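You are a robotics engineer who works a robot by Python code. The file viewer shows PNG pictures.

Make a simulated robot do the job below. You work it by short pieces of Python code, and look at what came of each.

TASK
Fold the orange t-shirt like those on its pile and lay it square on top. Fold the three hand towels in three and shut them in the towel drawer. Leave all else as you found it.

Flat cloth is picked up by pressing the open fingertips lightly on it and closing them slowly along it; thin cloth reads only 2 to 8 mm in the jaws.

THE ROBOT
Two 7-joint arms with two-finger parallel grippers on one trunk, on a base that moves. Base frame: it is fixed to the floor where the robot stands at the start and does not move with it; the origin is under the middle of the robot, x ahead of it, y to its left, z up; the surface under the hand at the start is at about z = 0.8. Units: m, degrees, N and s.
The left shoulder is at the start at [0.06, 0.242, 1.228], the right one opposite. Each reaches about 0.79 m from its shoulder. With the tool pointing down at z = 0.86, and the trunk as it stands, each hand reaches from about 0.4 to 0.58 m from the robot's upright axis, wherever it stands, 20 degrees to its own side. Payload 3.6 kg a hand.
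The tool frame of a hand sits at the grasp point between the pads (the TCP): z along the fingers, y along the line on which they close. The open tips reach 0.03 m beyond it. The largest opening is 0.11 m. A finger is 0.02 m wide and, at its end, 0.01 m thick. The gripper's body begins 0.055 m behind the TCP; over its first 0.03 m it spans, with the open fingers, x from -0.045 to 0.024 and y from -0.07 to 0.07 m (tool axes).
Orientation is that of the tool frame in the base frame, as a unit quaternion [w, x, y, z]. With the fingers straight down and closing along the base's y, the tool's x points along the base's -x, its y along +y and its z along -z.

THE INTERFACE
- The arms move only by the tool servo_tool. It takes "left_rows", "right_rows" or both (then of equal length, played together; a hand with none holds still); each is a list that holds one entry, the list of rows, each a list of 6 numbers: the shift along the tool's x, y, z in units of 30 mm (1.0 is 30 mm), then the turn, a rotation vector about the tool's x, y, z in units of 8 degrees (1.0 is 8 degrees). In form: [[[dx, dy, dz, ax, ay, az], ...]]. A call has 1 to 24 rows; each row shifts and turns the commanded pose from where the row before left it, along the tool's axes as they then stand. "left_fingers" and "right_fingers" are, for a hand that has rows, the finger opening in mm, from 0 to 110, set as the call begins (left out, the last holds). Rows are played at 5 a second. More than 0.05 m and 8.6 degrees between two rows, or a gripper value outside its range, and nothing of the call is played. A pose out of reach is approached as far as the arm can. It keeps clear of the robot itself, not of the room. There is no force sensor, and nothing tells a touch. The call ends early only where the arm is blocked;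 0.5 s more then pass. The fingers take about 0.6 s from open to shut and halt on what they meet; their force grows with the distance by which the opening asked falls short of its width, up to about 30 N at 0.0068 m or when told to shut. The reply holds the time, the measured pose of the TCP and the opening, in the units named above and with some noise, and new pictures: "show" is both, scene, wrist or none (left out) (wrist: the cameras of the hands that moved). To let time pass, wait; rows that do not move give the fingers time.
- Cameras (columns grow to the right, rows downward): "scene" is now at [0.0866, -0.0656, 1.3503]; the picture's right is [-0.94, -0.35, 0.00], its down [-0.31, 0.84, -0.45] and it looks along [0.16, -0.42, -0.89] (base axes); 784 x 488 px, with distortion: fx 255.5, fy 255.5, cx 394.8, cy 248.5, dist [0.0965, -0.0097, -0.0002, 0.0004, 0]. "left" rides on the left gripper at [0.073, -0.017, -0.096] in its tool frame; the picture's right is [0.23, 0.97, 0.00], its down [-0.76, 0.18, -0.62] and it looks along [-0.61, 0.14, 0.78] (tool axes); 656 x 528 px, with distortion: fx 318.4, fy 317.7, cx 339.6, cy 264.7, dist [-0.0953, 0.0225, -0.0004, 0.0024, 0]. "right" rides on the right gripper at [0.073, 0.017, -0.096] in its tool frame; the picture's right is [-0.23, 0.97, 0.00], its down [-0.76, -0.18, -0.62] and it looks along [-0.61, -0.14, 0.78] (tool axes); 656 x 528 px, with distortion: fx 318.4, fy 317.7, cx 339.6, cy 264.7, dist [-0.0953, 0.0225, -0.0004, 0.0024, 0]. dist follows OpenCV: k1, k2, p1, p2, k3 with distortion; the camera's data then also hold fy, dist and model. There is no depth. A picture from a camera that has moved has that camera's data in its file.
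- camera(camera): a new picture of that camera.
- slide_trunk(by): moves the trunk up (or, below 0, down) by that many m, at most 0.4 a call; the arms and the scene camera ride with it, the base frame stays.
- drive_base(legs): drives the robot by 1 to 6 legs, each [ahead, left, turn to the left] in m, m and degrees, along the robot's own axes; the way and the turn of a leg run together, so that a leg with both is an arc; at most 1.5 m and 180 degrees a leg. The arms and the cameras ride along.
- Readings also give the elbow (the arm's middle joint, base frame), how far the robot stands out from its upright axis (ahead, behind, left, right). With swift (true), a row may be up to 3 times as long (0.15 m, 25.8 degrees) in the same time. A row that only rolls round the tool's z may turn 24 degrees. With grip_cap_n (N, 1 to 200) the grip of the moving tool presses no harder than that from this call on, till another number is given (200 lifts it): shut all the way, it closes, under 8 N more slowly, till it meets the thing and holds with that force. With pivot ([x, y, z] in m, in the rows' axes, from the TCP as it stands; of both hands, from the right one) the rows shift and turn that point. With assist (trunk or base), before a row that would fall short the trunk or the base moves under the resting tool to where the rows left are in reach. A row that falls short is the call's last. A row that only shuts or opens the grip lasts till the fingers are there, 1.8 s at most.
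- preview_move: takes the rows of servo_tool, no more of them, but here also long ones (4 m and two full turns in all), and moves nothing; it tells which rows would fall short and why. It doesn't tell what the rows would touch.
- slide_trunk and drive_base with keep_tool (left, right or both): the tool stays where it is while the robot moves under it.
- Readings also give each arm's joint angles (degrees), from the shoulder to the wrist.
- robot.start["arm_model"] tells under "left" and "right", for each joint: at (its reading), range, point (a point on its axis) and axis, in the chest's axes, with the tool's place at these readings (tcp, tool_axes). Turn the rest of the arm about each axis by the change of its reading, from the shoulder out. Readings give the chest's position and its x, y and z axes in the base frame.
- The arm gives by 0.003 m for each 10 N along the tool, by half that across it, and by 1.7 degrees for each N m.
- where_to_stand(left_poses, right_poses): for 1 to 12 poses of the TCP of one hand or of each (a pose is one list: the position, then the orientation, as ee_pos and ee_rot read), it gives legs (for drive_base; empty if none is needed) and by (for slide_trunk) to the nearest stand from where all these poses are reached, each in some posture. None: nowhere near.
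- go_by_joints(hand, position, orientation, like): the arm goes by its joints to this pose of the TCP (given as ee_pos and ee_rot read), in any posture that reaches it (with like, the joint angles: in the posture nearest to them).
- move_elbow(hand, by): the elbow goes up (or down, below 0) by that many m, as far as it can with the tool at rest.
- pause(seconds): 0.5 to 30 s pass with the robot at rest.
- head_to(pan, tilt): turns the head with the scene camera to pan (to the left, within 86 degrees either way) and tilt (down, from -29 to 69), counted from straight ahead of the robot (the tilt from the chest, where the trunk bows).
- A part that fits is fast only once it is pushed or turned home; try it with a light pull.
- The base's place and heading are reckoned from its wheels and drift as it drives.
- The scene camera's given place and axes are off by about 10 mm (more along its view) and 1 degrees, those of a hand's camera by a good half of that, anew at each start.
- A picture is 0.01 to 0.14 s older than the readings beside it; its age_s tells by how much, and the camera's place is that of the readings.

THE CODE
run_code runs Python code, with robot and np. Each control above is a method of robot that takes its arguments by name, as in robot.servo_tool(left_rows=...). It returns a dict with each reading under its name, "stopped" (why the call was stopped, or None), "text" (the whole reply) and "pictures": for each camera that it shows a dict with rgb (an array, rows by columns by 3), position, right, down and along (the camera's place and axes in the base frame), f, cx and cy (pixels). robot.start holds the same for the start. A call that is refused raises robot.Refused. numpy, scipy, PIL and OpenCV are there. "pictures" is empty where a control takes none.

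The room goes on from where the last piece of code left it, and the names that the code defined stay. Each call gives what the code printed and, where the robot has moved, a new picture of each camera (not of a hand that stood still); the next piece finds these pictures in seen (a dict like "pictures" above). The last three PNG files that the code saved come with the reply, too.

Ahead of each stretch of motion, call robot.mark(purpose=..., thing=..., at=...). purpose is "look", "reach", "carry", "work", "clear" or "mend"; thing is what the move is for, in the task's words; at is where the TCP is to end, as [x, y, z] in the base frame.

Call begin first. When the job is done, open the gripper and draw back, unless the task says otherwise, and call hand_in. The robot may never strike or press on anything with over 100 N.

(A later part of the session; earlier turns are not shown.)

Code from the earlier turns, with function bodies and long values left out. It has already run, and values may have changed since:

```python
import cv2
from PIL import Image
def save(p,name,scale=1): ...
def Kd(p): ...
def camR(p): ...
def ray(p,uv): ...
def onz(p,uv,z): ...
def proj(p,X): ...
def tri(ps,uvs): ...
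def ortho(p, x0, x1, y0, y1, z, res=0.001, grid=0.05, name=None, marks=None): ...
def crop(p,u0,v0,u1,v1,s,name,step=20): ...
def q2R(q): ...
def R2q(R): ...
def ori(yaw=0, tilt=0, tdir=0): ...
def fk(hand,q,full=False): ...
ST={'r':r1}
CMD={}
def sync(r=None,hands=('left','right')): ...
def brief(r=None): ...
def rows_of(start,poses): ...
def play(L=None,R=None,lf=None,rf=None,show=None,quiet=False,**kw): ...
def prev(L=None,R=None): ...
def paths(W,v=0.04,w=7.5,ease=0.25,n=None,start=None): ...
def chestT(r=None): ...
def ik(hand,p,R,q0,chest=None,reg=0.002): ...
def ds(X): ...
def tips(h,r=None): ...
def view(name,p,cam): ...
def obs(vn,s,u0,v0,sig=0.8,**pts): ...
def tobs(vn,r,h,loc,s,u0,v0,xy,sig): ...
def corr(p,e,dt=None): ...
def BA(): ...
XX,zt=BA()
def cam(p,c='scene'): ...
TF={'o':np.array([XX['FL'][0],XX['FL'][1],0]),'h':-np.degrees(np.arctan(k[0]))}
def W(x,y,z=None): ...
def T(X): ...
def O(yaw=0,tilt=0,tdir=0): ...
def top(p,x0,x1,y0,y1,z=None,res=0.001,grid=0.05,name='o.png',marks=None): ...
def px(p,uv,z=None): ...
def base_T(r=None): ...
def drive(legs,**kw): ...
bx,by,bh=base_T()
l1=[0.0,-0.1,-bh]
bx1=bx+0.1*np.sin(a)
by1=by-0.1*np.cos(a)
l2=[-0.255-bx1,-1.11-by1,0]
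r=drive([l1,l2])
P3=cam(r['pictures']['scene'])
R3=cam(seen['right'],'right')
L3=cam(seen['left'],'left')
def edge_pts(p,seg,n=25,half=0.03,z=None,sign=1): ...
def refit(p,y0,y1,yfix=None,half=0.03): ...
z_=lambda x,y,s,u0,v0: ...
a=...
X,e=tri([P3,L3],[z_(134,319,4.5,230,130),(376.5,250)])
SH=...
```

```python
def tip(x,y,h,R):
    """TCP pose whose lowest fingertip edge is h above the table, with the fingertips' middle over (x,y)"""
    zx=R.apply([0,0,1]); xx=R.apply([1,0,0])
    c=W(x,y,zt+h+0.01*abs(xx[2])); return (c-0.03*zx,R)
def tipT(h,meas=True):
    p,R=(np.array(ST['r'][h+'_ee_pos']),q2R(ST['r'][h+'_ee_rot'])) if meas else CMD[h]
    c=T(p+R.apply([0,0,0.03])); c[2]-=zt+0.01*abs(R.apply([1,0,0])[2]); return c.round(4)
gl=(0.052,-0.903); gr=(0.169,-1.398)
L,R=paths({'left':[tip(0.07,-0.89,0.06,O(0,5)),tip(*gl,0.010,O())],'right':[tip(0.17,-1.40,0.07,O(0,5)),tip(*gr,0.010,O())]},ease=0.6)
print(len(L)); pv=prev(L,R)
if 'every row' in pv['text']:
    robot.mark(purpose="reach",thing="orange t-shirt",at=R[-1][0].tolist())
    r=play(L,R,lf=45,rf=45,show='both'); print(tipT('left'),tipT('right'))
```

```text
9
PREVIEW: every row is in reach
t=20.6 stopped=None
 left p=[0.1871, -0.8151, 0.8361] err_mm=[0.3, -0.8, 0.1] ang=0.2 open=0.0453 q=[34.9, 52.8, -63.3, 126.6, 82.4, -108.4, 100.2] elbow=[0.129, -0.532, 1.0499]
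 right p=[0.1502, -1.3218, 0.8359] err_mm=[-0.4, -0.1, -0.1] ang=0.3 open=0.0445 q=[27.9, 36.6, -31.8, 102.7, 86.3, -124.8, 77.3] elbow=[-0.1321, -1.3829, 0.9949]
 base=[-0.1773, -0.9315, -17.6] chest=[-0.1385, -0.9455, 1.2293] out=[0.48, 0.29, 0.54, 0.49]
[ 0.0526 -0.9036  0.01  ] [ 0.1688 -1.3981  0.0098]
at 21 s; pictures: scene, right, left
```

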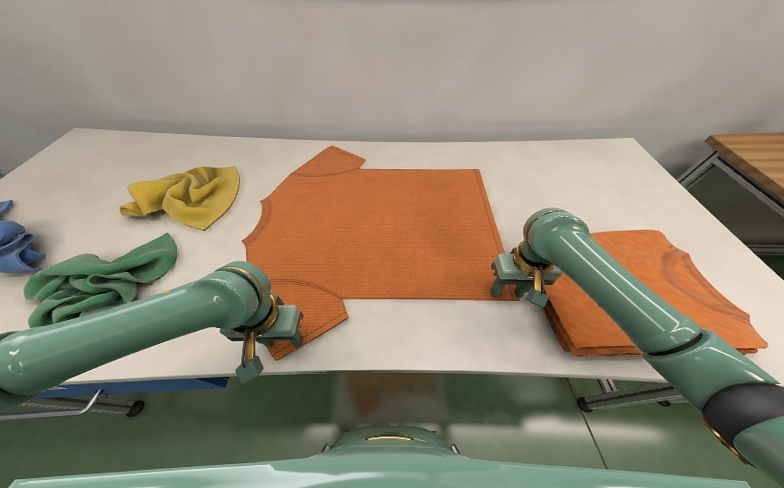

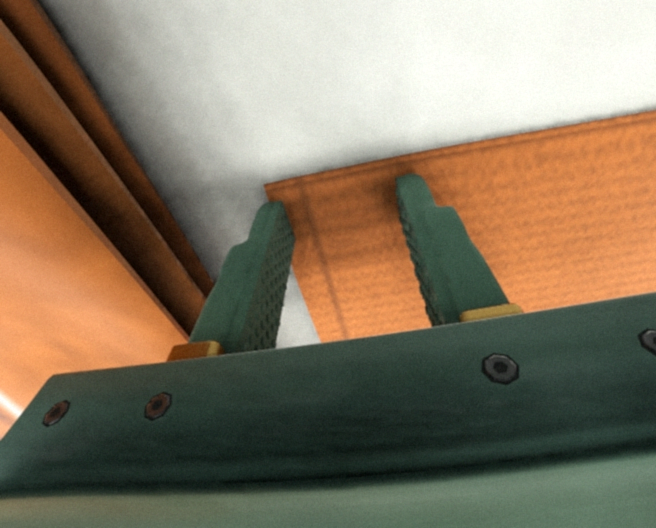

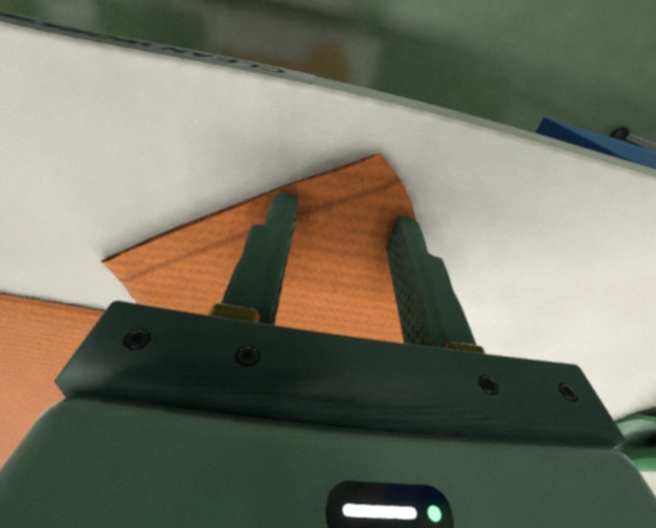

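```python
R4=cam(seen['right'],'right'); L4=cam(seen['left'],'left'); P4=cam(seen['scene'])
X,e=tri([P3,R4],[z_(1305,769,4.5,230,130),(264,185)]); print('hem',T(X).round(4),e)
X,e=tri([P3,L4],[z_(208,1037,4.5,230,130),(381,153)]); print('tip',T(X).round(4),e)
X,e=tri([P3,L4],[z_(532,845,4.5,230,130),(102,261)]); print('low',T(X).round(4),e)
print(px(R4,[(264,185),(320,343),(650,111)],zt+0.003)); print(px(L4,[(381,153),(102,261),(412,212),(290,184)],zt+0.003))
top(L4,-0.02,0.16,-1.05,-0.8,z=zt+0.003,res=0.0003,grid=0.02,name='a.png')
top(R4,0.1,0.25,-1.5,-1.3,z=zt+0.003,res=0.0003,grid=0.02,name='b.png')
```

```text
hem [ 0.1522 -1.4261  0.8033] [np.float64(0.0008660587570003106), np.float64(0.0008660587570001962)]
tip [ 0.0178 -0.8961  0.8065] [np.float64(0.0006944978316762853), np.float64(0.0006944978316762401)]
low [ 0.106  -1.0268  0.8021] [np.float64(5.579813575763015e-05), np.float64(5.579813575757196e-05)]
[[ 0.1546 -1.4272  0.799 ]
 [ 0.2592 -1.4299  0.799 ]
 [ 0.1542 -1.2761  0.799 ]]
[[ 0.0195 -0.8948  0.799 ]
 [ 0.1091 -1.0293  0.799 ]
 [ 0.0435 -0.872   0.799 ]
 [ 0.0419 -0.9305  0.799 ]]
at 21 s; pictures: a.png, b.png
```

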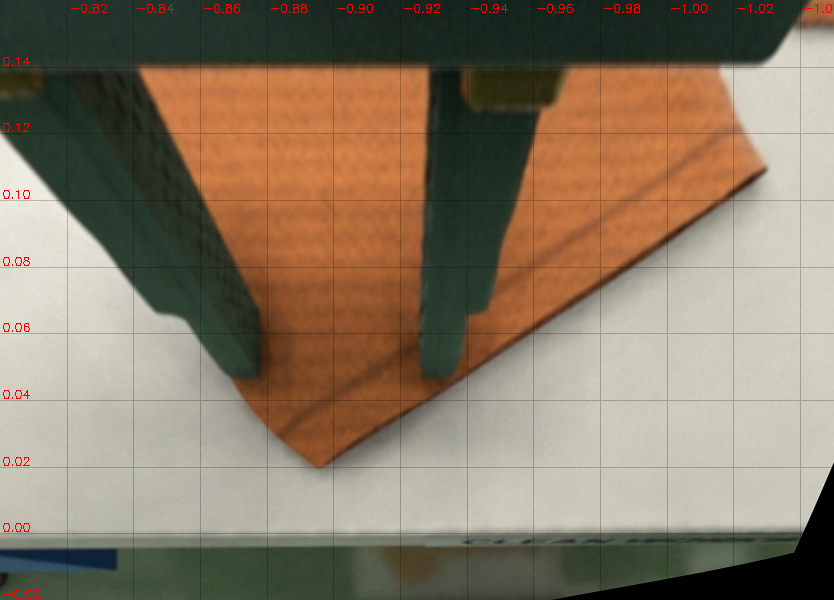

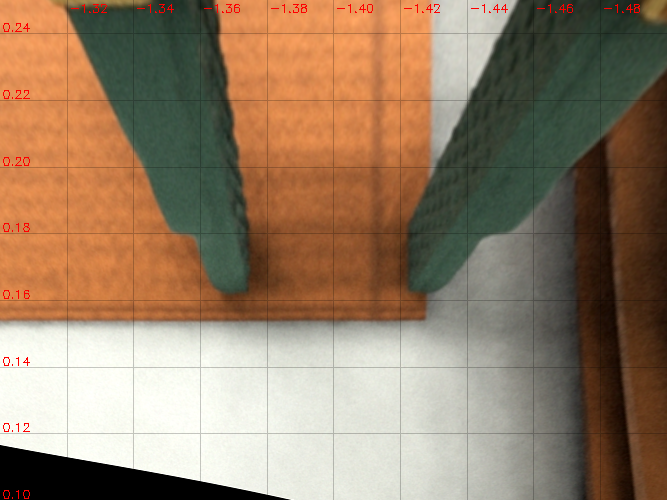

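```python
def front(p,y0,y1,z0,z1,x=0.0,res=0.0003,name='a.png'):
    ys=np.arange(y0,y1,-res); zs=np.arange(z1,z0,-res); Y,Z=np.meshgrid(ys,zs)
    a=np.radians(TF['h']); X=TF['o']+np.c_[x*np.cos(a)-Y.ravel()*np.sin(a),x*np.sin(a)+Y.ravel()*np.cos(a),Z.ravel()]
    uv=proj(p,X).astype(np.float32)
    im=cv2.remap(p['rgb'],uv[:,0].reshape(Y.shape),uv[:,1].reshape(Y.shape),cv2.INTER_CUBIC); Image.fromarray(im).save(name)
front(L4,-0.9,-1.25,0.75,0.82,x=0.0)
crop(L4,0,0,340,110,4.5,'b.png')
```

```text
at 21 s; pictures: a.png, b.png
```

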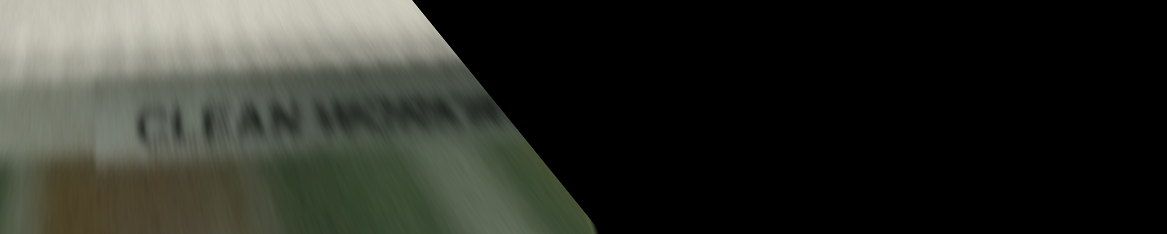

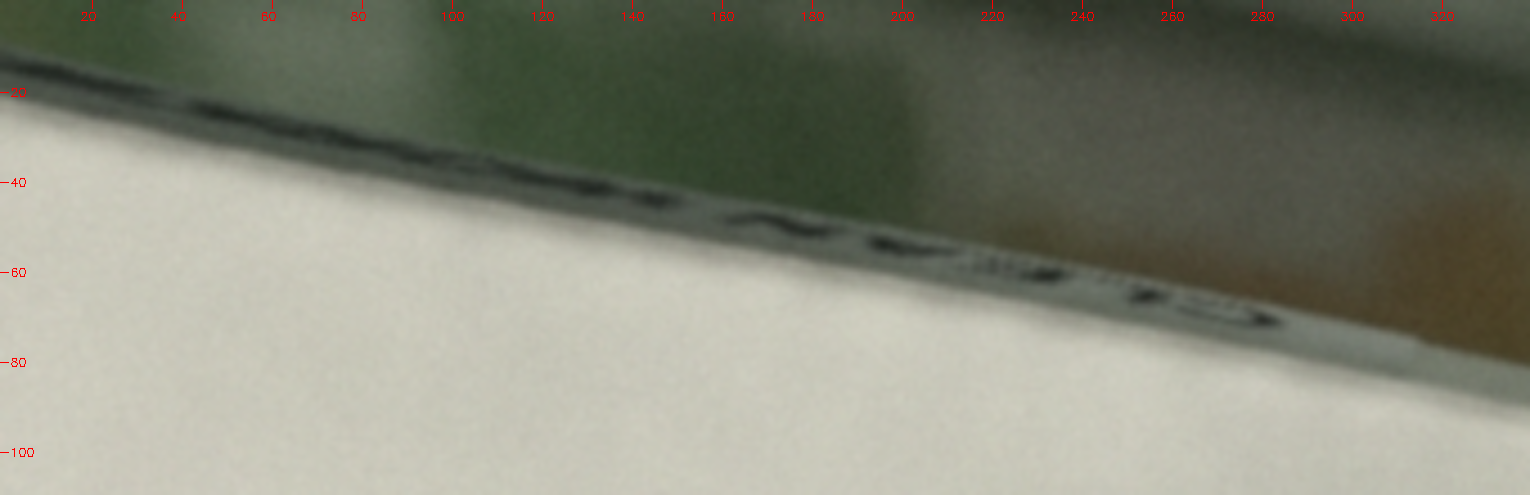

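```python
def lag(h): return (np.array(ST['r'][h+'_ee_pos'])-CMD[h][0])[2]
def touch(tg,h0,step=0.002,hmin=-0.008,thr=0.0012):
    hh={k:h0 for k in tg}; done={k:False for k in tg}
    while not all(done.values()):
        a={}
        for k,(x,y,Rr) in tg.items():
            if not done[k]: hh[k]-=step; a[k]=[tip(x,y,hh[k],Rr)]
        r=play(a.get('left'),a.get('right'),quiet=True)
        for k in a:
            print(k,'cmd h %.4f'%hh[k],'meas',tipT(k),'lag %.4f'%lag(k),'t',r['time'])
            if lag(k)>thr or hh[k]<=hmin or r['stopped']: done[k]=True
    return hh
gl=(0.054,-0.904); gr=(0.168,-1.394)
hh=touch({'left':(*gl,O()),'right':(*gr,O())},0.009,step=0.0025)
brief()
```

```text
left cmd h 0.0065 meas [ 0.0542 -0.9046  0.0087] lag 0.0023 t 21.2
right cmd h 0.0065 meas [ 0.1685 -1.3951  0.0087] lag 0.0023 t 21.2
t=21.2 stopped=None
 left p=[0.1883, -0.8164, 0.8348] err_mm=[-0.1, -0.5, 2.3] ang=0.2 open=0.0452 q=[34.9, 52.5, -63.2, 126.0, 82.3, -108.1, 99.7] elbow=[0.1291, -0.534, 1.049]
 right p=[0.1508, -1.3187, 0.8348] err_mm=[-0.0, -1.1, 2.3] ang=0.5 open=0.0446 q=[27.9, 36.2, -32.2, 102.8, 85.7, -124.7, 77.8] elbow=[-0.131, -1.3808, 0.9939]
 base=[-0.1773, -0.9315, -17.6] chest=[-0.1392, -0.9451, 1.2295] out=[0.48, 0.29, 0.54, 0.49]
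at 21 s; pictures: scene, right
```

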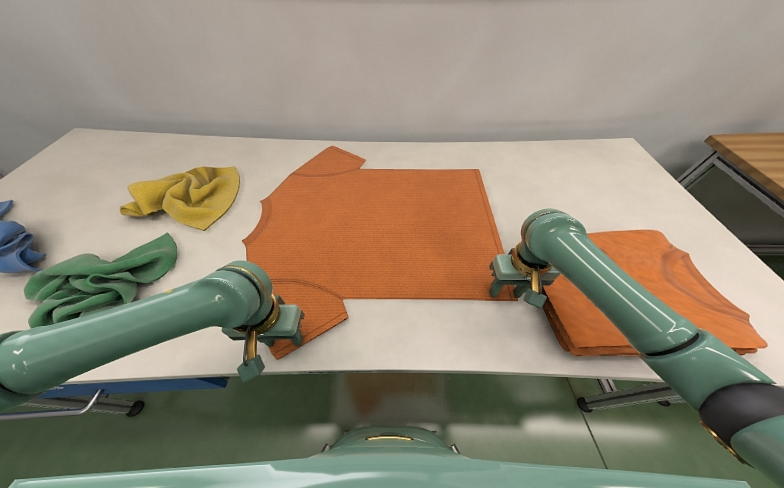

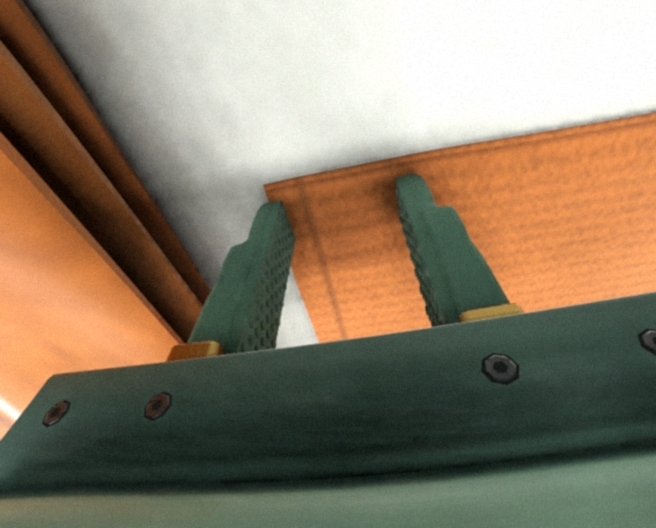

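```python
r=robot.camera(camera='left'); print(r.keys()); print(r['text'][:400])
```

```text
dict_keys(['stopped', 'text', 'taken', 'pictures'])
taken
at 21 s; pictures: none, as the robot has not moved
```

```python
def touch(tg,h0,step=0.002,hmin=-0.008,thr=0.0015):
    hh={k:h0 for k in tg}; done={k:False for k in tg}
    while not all(done.values()):
        a={}
        for k,(x,y,Rr) in tg.items():
            if not done[k]: hh[k]-=step; a[k]=[tip(x,y,hh[k],Rr)]*2
        r=play(a.get('left'),a.get('right'),quiet=True)
        for k in a:
            print(k,'cmd h %.4f'%hh[k],'meas',tipT(k),'lag %.4f'%lag(k),'t',r['time'])
            if lag(k)>thr or hh[k]<=hmin or r['stopped']: done[k]=True
    return hh
hh=touch({'left':(*gl,O()),'right':(*gr,O())},0.0065,step=0.0025)
brief()
```

```text
left cmd h 0.0040 meas [ 0.054  -0.9047  0.0085] lag 0.0046 t 21.6
right cmd h 0.0040 meas [ 0.1684 -1.3951  0.0084] lag 0.0045 t 21.6
t=21.6 stopped=None
 left p=[0.1881, -0.8164, 0.8346] err_mm=[-0.3, -0.5, 4.6] ang=0.3 open=0.0451 q=[34.8, 52.4, -63.2, 126.0, 82.1, -107.9, 99.6] elbow=[0.129, -0.534, 1.0481]
 right p=[0.1506, -1.3186, 0.8345] err_mm=[-0.2, -1.0, 4.5] ang=0.6 open=0.0446 q=[27.8, 36.2, -32.2, 102.8, 85.2, -124.5, 77.6] elbow=[-0.1309, -1.381, 0.9931]
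 base=[-0.1773, -0.9315, -17.6] chest=[-0.1399, -0.9451, 1.2295] out=[0.48, 0.29, 0.54, 0.49]
at 22 s; pictures: scene
```

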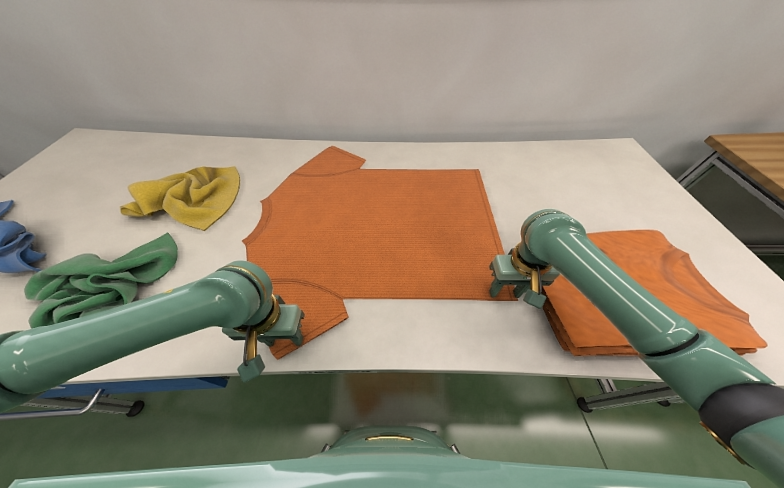

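```python
def pinch(tg,o0,n=5,quiet=False):
    """tg: {hand:(x,y,h,R,dx,dy)}; close from o0 in n steps while the TCP shifts by dx,dy"""
    for i in range(1,n+1):
        a={k:[tip(x+dx*i/n,y+dy*i/n,h,Rr)] for k,(x,y,h,Rr,dx,dy) in tg.items()}
        if i==n: a={k:v*3 for k,v in a.items()}
        o=o0*(1-i/n)
        r=play(a.get('left'),a.get('right'),lf=o,rf=o,quiet=True,show='both' if i==n else None)
        if not quiet: print('t',r['time'],{k:(r[k+'_opening'],round(lag(k),4)) for k in tg})
    return r
robot.mark(purpose="work",thing="orange t-shirt",at=tip(*gr,0.0065,O())[0].tolist())
r=pinch({'left':(*gl,0.0067,O(),0,-0.004),'right':(*gr,0.0067,O(),0,0.019)},45)
brief()
```

```text
t 22.8 {'left': (0.0354, np.float64(0.002)), 'right': (0.0357, np.float64(0.0024))}
t 24.1 {'left': (0.0265, np.float64(0.0021)), 'right': (0.0258, np.float64(0.0022))}
t 24.7 {'left': (0.0176, np.float64(0.002)), 'right': (0.018, np.float64(0.0023))}
t 25.4 {'left': (0.0076, np.float64(0.002)), 'right': (0.0086, np.float64(0.0022))}
t 26.1 {'left': (0.0039, np.float64(0.0022)), 'right': (0.0042, np.float64(0.0023))}
t=26.1 stopped=None
 left p=[0.1873, -0.8202, 0.8349] err_mm=[0.1, -0.5, 2.2] ang=0.3 open=0.0039 q=[35.3, 51.7, -63.7, 126.0, 82.4, -109.1, 100.6] elbow=[0.1311, -0.537, 1.0461]
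 right p=[0.1566, -1.3002, 0.835] err_mm=[0.1, -0.8, 2.3] ang=0.3 open=0.0042 q=[29.2, 34.4, -34.5, 103.0, 85.7, -126.2, 81.1] elbow=[-0.121, -1.3748, 0.9908]
 base=[-0.1773, -0.9315, -17.6] chest=[-0.1391, -0.9453, 1.2295] out=[0.48, 0.29, 0.54, 0.48]
at 26 s; pictures: scene, right, left
```

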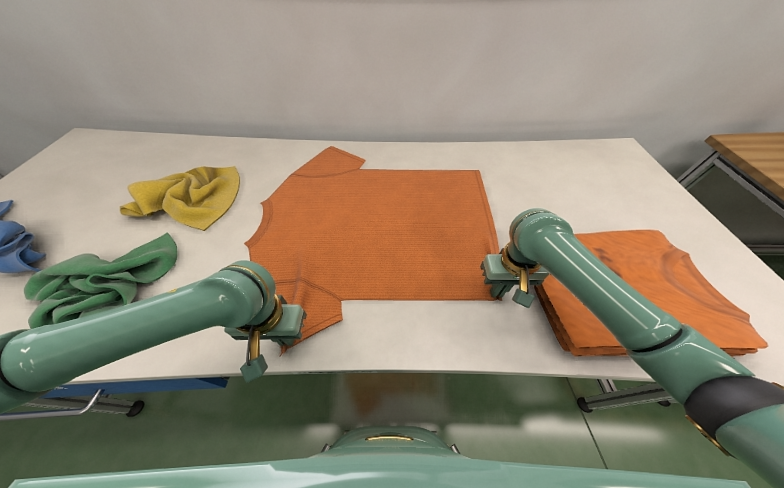

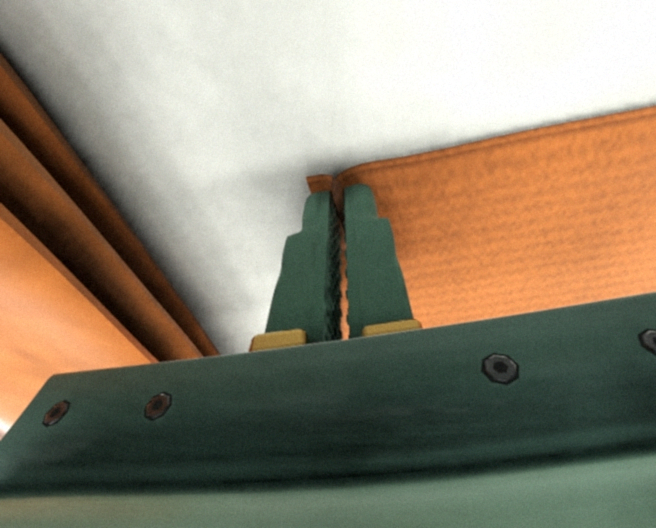

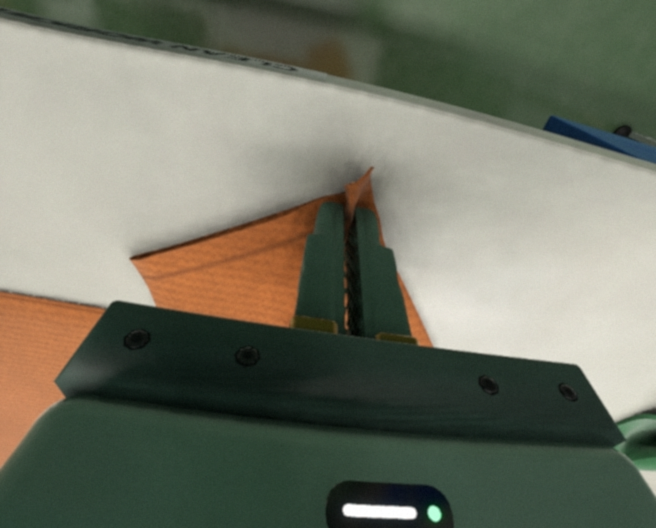

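```python
robot.mark(purpose="work",thing="orange t-shirt",at=W(-0.06,-1.375,0.865).tolist())
L,R=paths({'left':[tip(0.050,-0.908,0.035,O())],'right':[tip(0.164,-1.375,0.035,O())]},v=0.015,ease=0.5)
r=play(L,R)
r=drive([[-0.22,0,0]])
P5=cam(r['pictures']['scene']); 
top(P5,-0.3,0.9,-1.9,-0.5,z=0.803,res=0.001,grid=0.05)
```

```text
t=27.1 stopped=None
 left p=[0.1835, -0.8191, 0.8608] err_mm=[0.1, -0.6, -0.2] ang=0.3 open=0.0039 q=[38.3, 53.3, -63.8, 130.3, 87.7, -113.1, 105.2] elbow=[0.1381, -0.5336, 1.058]
 right p=[0.1526, -1.298, 0.8613] err_mm=[-0.1, 0.2, 0.3] ang=0.3 open=0.0042 q=[31.6, 37.0, -35.7, 107.2, 92.7, -130.5, 87.4] elbow=[-0.119, -1.388, 1.003]
 base=[-0.1773, -0.9315, -17.6] chest=[-0.1385, -0.9456, 1.2292] out=[0.47, 0.29, 0.55, 0.49]
t=29.1 stopped=None
 left p=[-0.0209, -0.7555, 0.8607] err_mm=[0.0, 0.0, 0.0] ang=0.0 open=0.0039 q=[38.3, 53.2, -63.8, 130.3, 87.6, -113.0, 105.2] elbow=[-0.0649, -0.47, 1.0581]
 right p=[-0.0528, -1.2343, 0.8612] err_mm=[0.0, 0.0, 0.0] ang=0.0 open=0.0042 q=[31.6, 37.0, -35.7, 107.1, 92.6, -130.5, 87.4] elbow=[-0.3241, -1.3232, 1.0032]
 base=[-0.3807, -0.8735, -17.2] chest=[-0.3433, -0.881, 1.2292] out=[0.47, 0.31, 0.55, 0.49]
base in table frame [-0.4719 -1.1289  0.1749]
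at 29 s; pictures: scene, right, left, o.png
```

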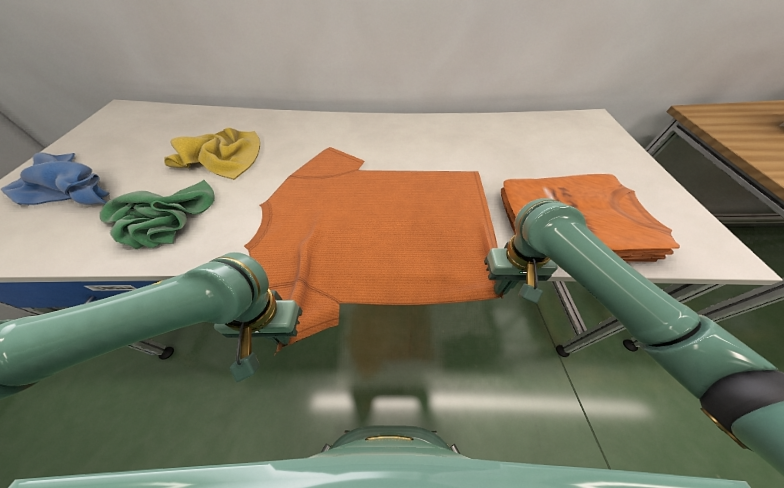

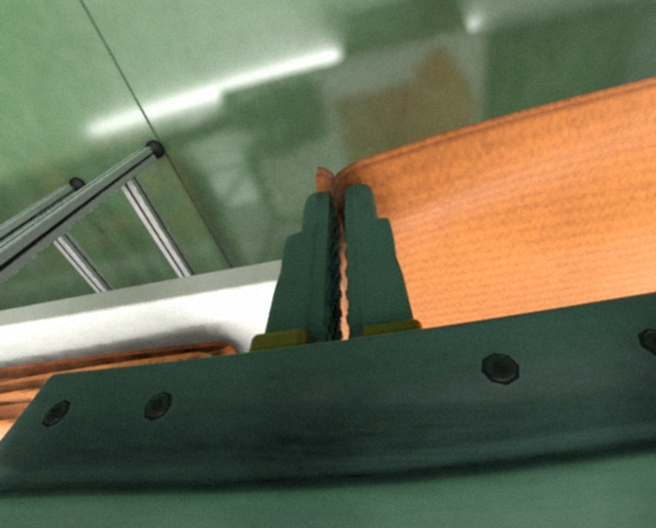

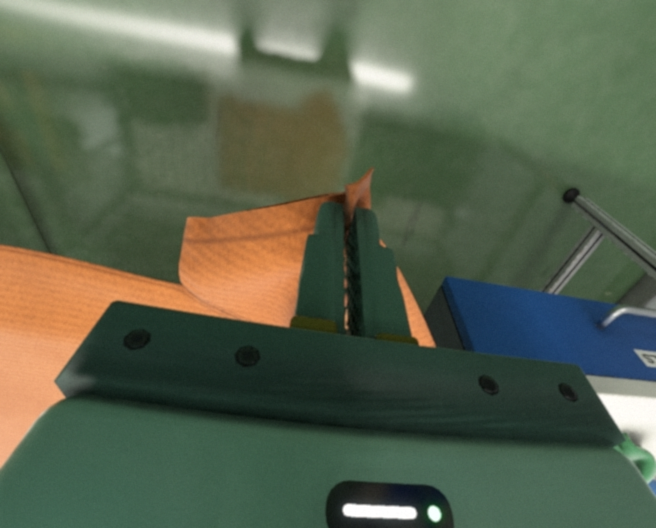

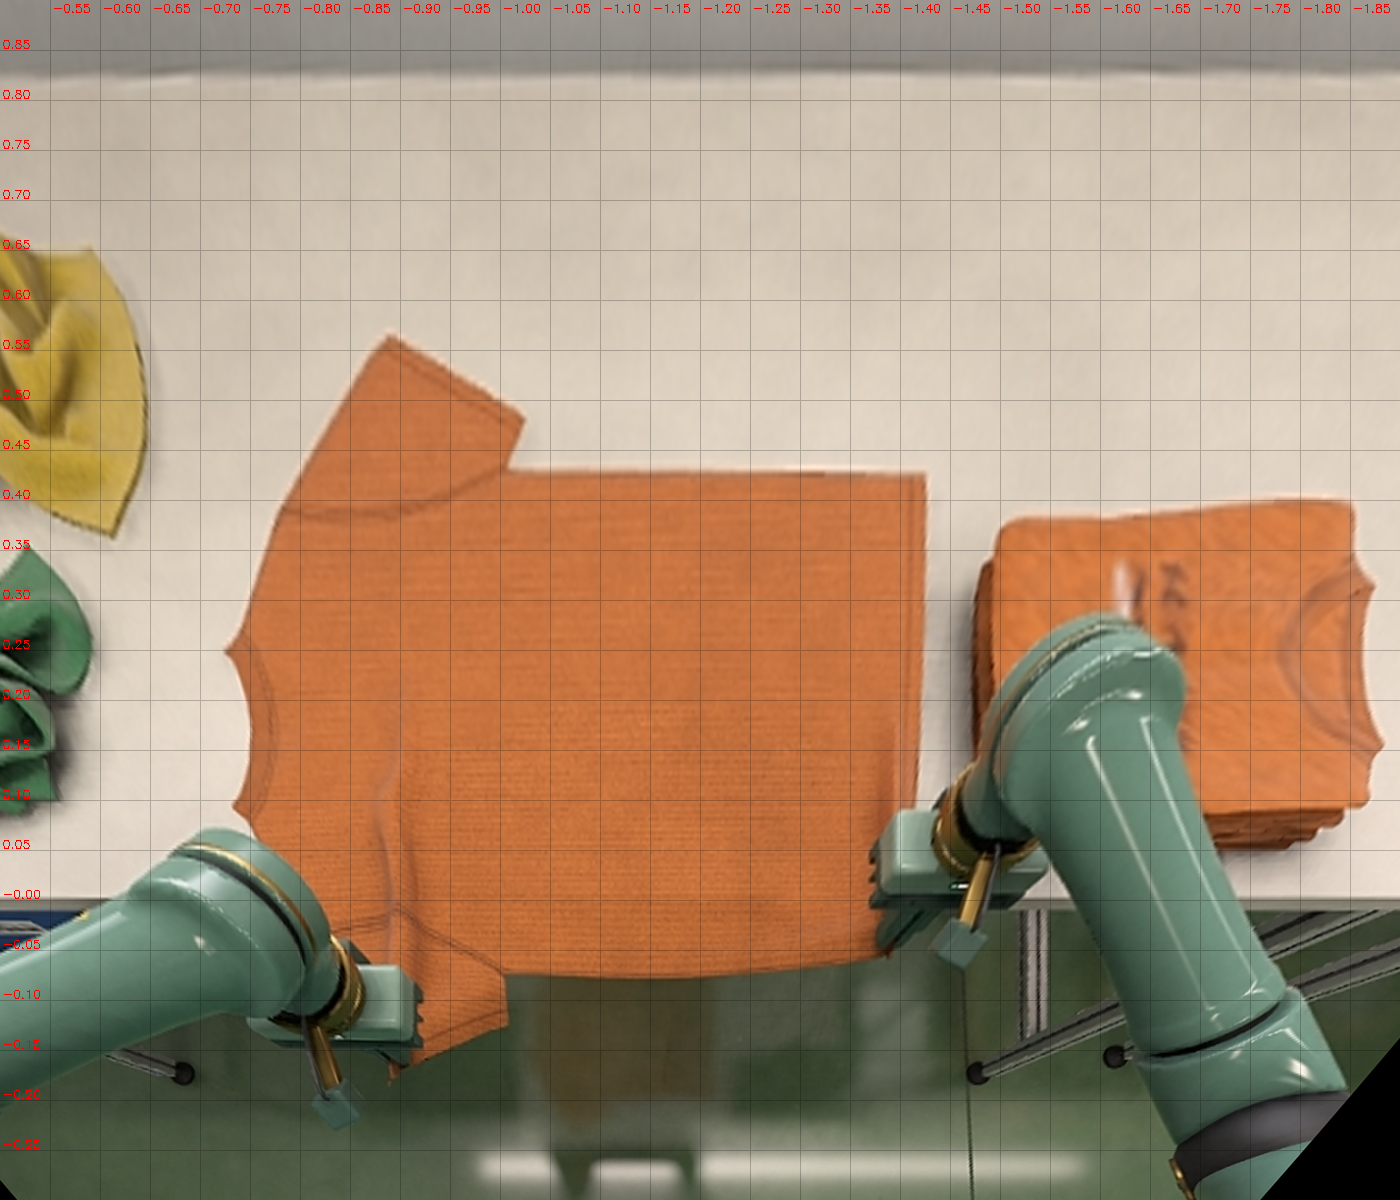

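```python
zt=0.800
refit(P5,-0.05,-2.0,yfix=((605,109),-2.025))
print(px(P5,[(113,100),(605,109)]))
print(tipT('left'),tipT('right'))
print(px(P5,[(478.5,171.5),(357.5,170),(331,147.5),(259.5,205),(245,245)],0.804))
yl,yr=tipT('left')[1],tipT('right')[1]
L,R=paths({'left':[tip(x,yl,h,O()) for x,h in [(-0.12,0.12),(-0.04,0.175),(0.06,0.185),(0.15,0.15)]],
           'right':[tip(x,yr,h,O()) for x,h in [(-0.03,0.058),(0.005,0.08),(0.047,0.085),(0.088,0.068)]]},v=0.03,ease=0.6)
print(len(L)); pv=prev(L,R)
```

```text
edge n 13 x at mid 0.0045 angle -0.01 rms 0.0004
y shift 0.0028999999999999027
base in table frame [-0.4764 -1.1318  0.1698]
[[ 0.8165 -0.0127  0.8   ]
 [ 0.8227 -2.025   0.8   ]]
[-0.1681 -0.9117  0.0307] [-0.0557 -1.3782  0.0312]
[[ 0.4168 -1.4296  0.804 ]
 [ 0.4225 -1.0082  0.804 ]
 [ 0.5531 -0.899   0.804 ]
 [ 0.242  -0.7298  0.804 ]
 [ 0.09   -0.7384  0.804 ]]
20
PREVIEW: every row is in reach
at 30 s; pictures: scene
```

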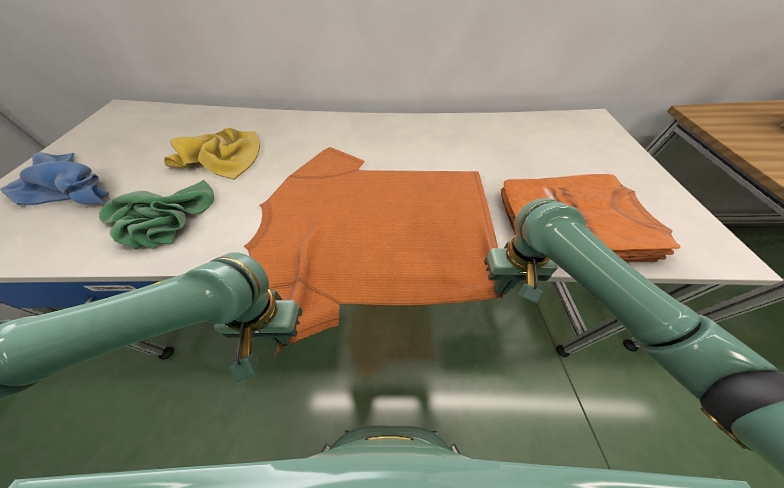

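```python
L,R=paths({'left':[tip(x-0.007,yl,h,O()) for x,h in [(-0.12,0.12),(-0.04,0.175),(0.06,0.185),(0.15,0.15)]],
           'right':[tip(x-0.007,yr,h,O()) for x,h in [(-0.03,0.058),(0.005,0.08),(0.047,0.085),(0.088,0.068)]]},v=0.035,ease=0.6)
robot.mark(purpose="work",thing="orange t-shirt",at=tip(0.12,yr,0.015,O())[0].tolist())
r=play(L,R,show='both')
P6=cam(r['pictures']['scene']); crop(P6,160,100,620,360,3.4,'a.png')
```

```text
t=34.3 stopped=None
 left p=[0.2763, -0.8486, 0.9802] err_mm=[0.2, -0.2, 0.2] ang=0.3 open=0.0039 q=[75.5, 18.2, -52.6, 53.1, 99.1, -124.9, 69.3] elbow=[0.0479, -0.6731, 1.136]
 right p=[0.078, -1.2757, 0.8984] err_mm=[0.3, -0.6, 0.4] ang=0.2 open=0.0042 q=[53.3, 22.8, -35.4, 72.4, 88.0, -129.8, 70.4] elbow=[-0.2082, -1.2881, 1.0441]
 base=[-0.3803, -0.8736, -17.2] chest=[-0.342, -0.8817, 1.2297] out=[0.68, 0.31, 0.39, 0.42]
at 34 s; pictures: scene, right, left, a.png
```

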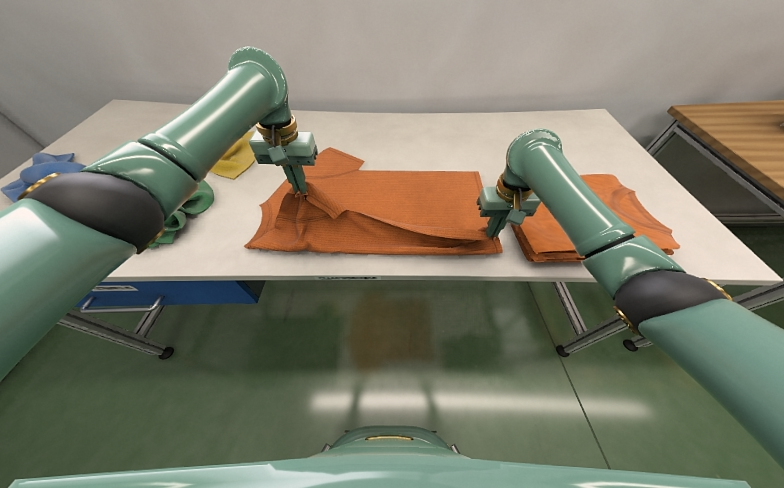

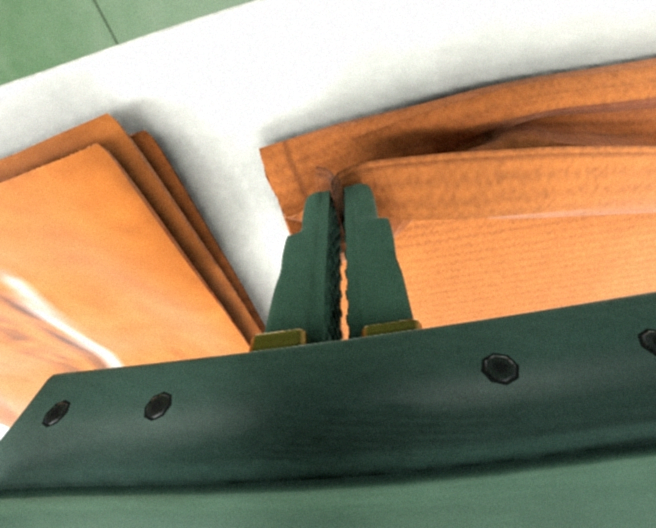

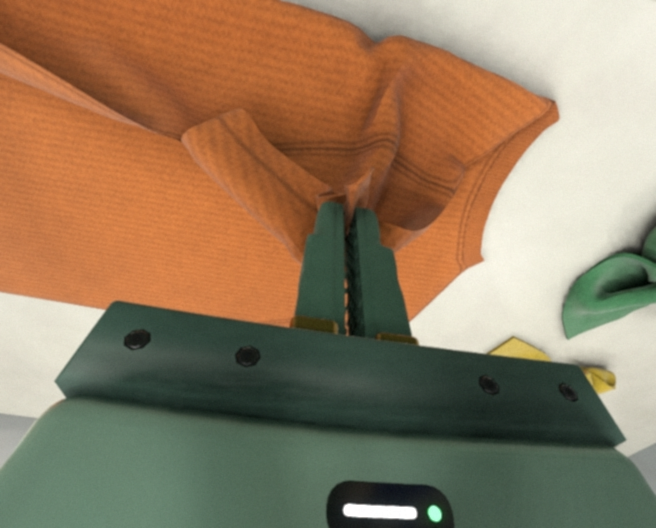

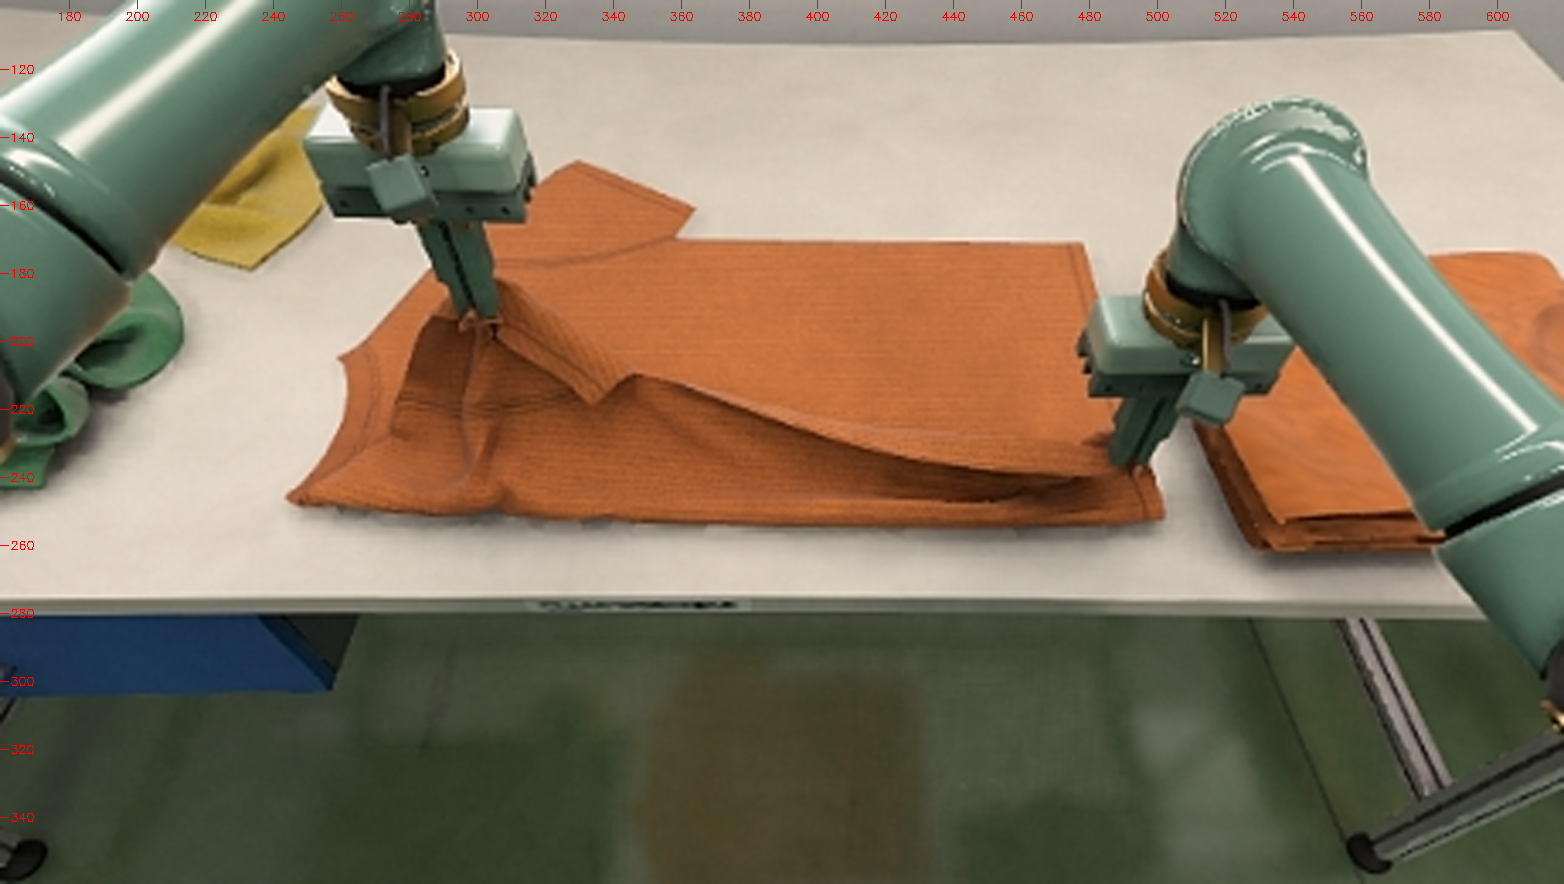

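```python
print(px(P6,[(502,252),(400,253),(310,250),(244.5,246)],0.806))
robot.mark(purpose="work",thing="orange t-shirt",at=tip(0.12,yr,0.015,O())[0].tolist())
r=drive([[0.25,0,0]],keep_tool='both')
P7=cam(r['pictures']['scene'])
refit(P7,-0.45,-1.75)
print(px(P7,[(74,128),(634.5,138)]))
print(tipT('left'),tipT('right'))
top(P7,-0.1,0.7,-1.7,-0.6,z=0.805,res=0.001,grid=0.05)
```

```text
[[ 0.0707 -1.4248  0.806 ]
 [ 0.0655 -1.1518  0.806 ]
 [ 0.074  -0.9105  0.806 ]
 [ 0.0861 -0.7398  0.806 ]]
t=39.8 stopped=None
 left p=[0.2676, -0.8473, 0.98] err_mm=[0.0, 0.0, 0.0] ang=0.0 open=0.0039 q=[62.2, 52.0, -62.2, 128.0, 119.5, -128.2, 115.4] elbow=[0.224, -0.5671, 1.1191]
 right p=[0.0683, -1.2728, 0.8984] err_mm=[0.0, 0.0, 0.0] ang=0.0 open=0.0042 q=[22.7, 51.9, -37.8, 134.8, 100.3, -131.4, 105.5] elbow=[-0.1639, -1.438, 1.035]
 base=[-0.1517, -0.9464, -17.5] chest=[-0.1124, -0.9542, 1.229] out=[0.43, 0.3, 0.54, 0.55]
base in table frame [-0.236  -1.133  -0.1302]
edge n 28 x at mid -0.0066 angle 0.04 rms 0.0004
base in table frame [-0.2294 -1.1331 -0.0935]
[[ 0.8534 -0.0187  0.8   ]
 [ 0.8453 -2.0307  0.8   ]]
[ 0.1409 -0.913   0.15  ] [ 0.0782 -1.3788  0.0684]
at 40 s; pictures: scene, right, left, o.png
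```

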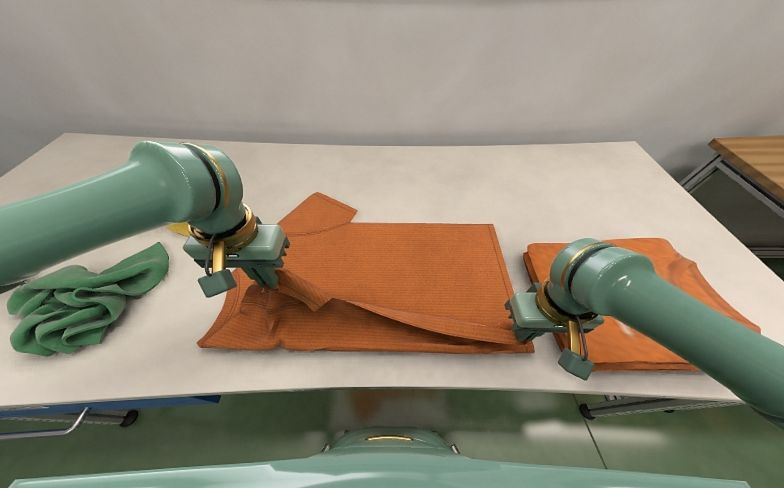

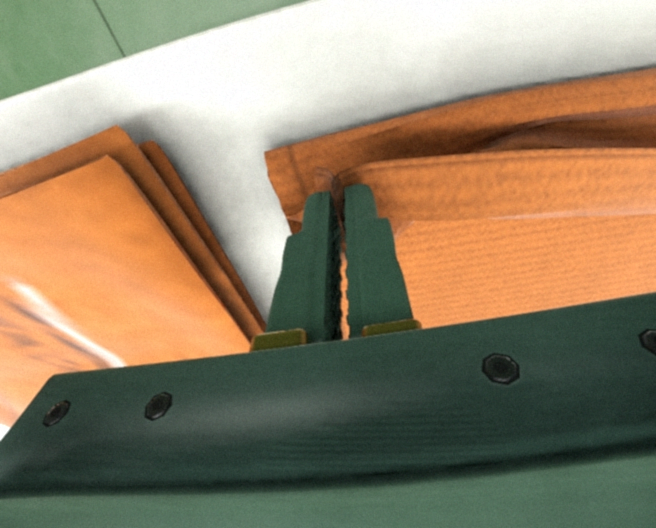

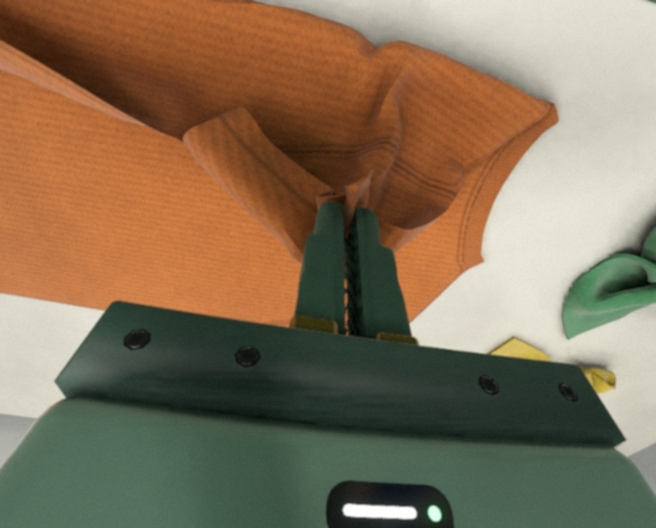

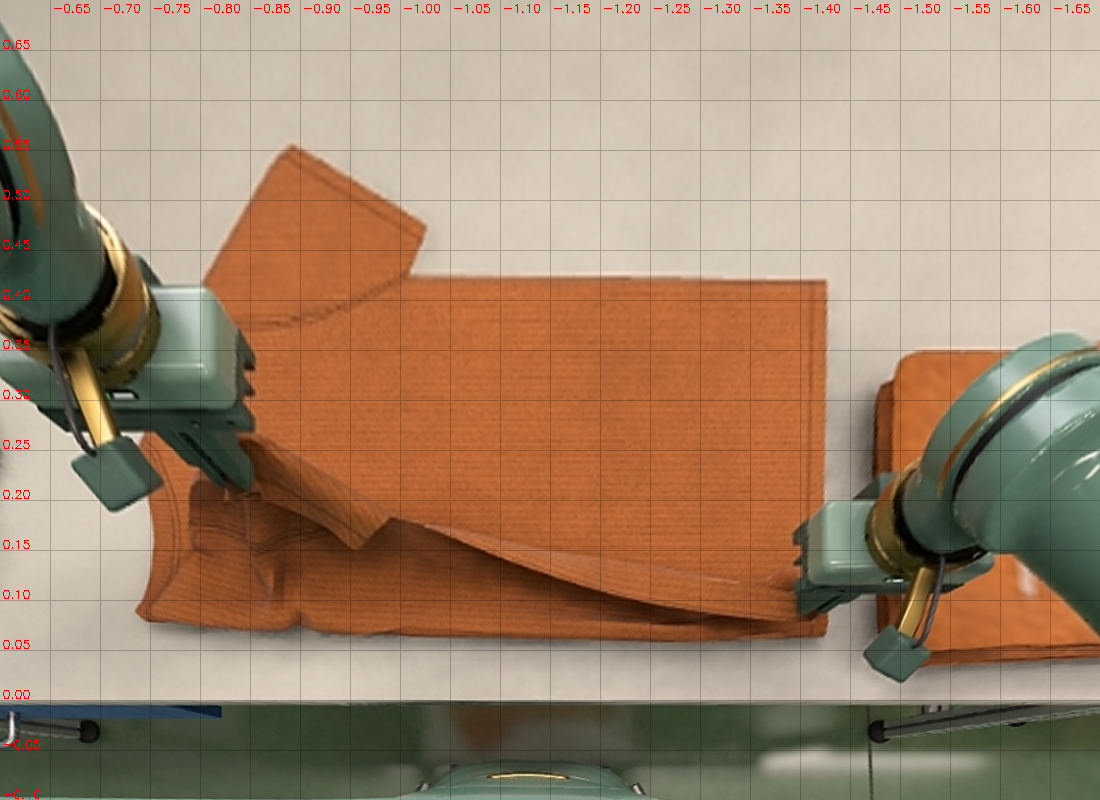

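```python
yl,yr=-0.912,-1.379
for tl,tr in [(-35,-35),(-45,-45),(-55,-55),(-40,-60)]:
    L,R=paths({'left':[tip(0.135,yl,0.11,O(0,tl*0.5)),tip(0.205,yl,0.035,O(0,tl))],
           'right':[tip(0.072,yr,0.048,O(0,tr*0.5)),tip(0.10,yr,0.022,O(0,tr))]},v=0.025,w=6,ease=0.6)
    print(tl,tr,len(L)); pv=prev(L,R)
```

```text
-35 -35 11
PREVIEW: every row is in reach
-45 -45 13
PREVIEW: every row is in reach
-55 -55 14
PREVIEW: left hand would fall short: row 13, 14 (row 13: joint 5 at its end (1 is at the shoulder); short by 0.015 m and 3.0 degrees; the last pose is in reach with the trunk moved by -0.1 m; with assist the robot looks for a place from which the rows are in reach)
-40 -60 15
PREVIEW: right hand would fall short: row 15 (row 15: joint 5 at its end (1 is at the shoulder); short by 0.003 m and 2.0 degrees; another posture of the arm reaches the last pose; with assist the robot looks for a place from which the rows are in reach)
at 40 s; pictures: scene
```

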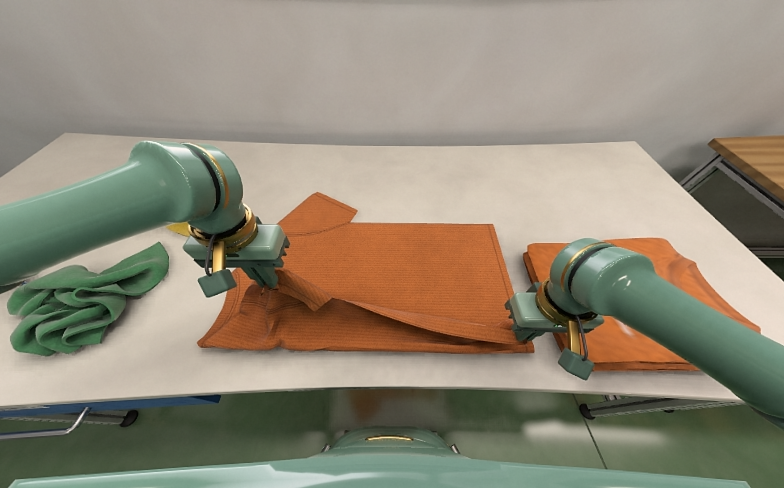

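```python
L,R=paths({'left':[tip(0.135,yl,0.11,O(0,-22)),tip(0.20,yl,0.035,O(0,-45))],
           'right':[tip(0.072,yr,0.048,O(0,-22)),tip(0.095,yr,0.022,O(0,-45))]},v=0.025,w=6,ease=0.6)
r=play(L,R,show='both')
P8=cam(r['pictures']['scene'])
top(P8,-0.1,0.7,-1.7,-0.6,z=0.806,res=0.001,grid=0.05)
```

```text
t=43.8 stopped=None
 left p=[0.3448, -0.8704, 0.8628] err_mm=[0.4, -0.2, -0.5] ang=0.3 open=0.0039 q=[69.3, 20.8, -80.6, 48.4, 151.9, -147.1, 89.1] elbow=[0.263, -0.733, 1.0931]
 right p=[0.1045, -1.2848, 0.8505] err_mm=[-0.0, -0.4, 0.2] ang=0.2 open=0.0041 q=[57.4, 39.8, -75.3, 83.9, 146.2, -139.9, 98.8] elbow=[-0.0279, -1.422, 1.0699]
 base=[-0.1518, -0.9464, -17.5] chest=[-0.1126, -0.9543, 1.2284] out=[0.63, 0.3, 0.39, 0.49]
at 44 s; pictures: scene, right, left, o.png
```

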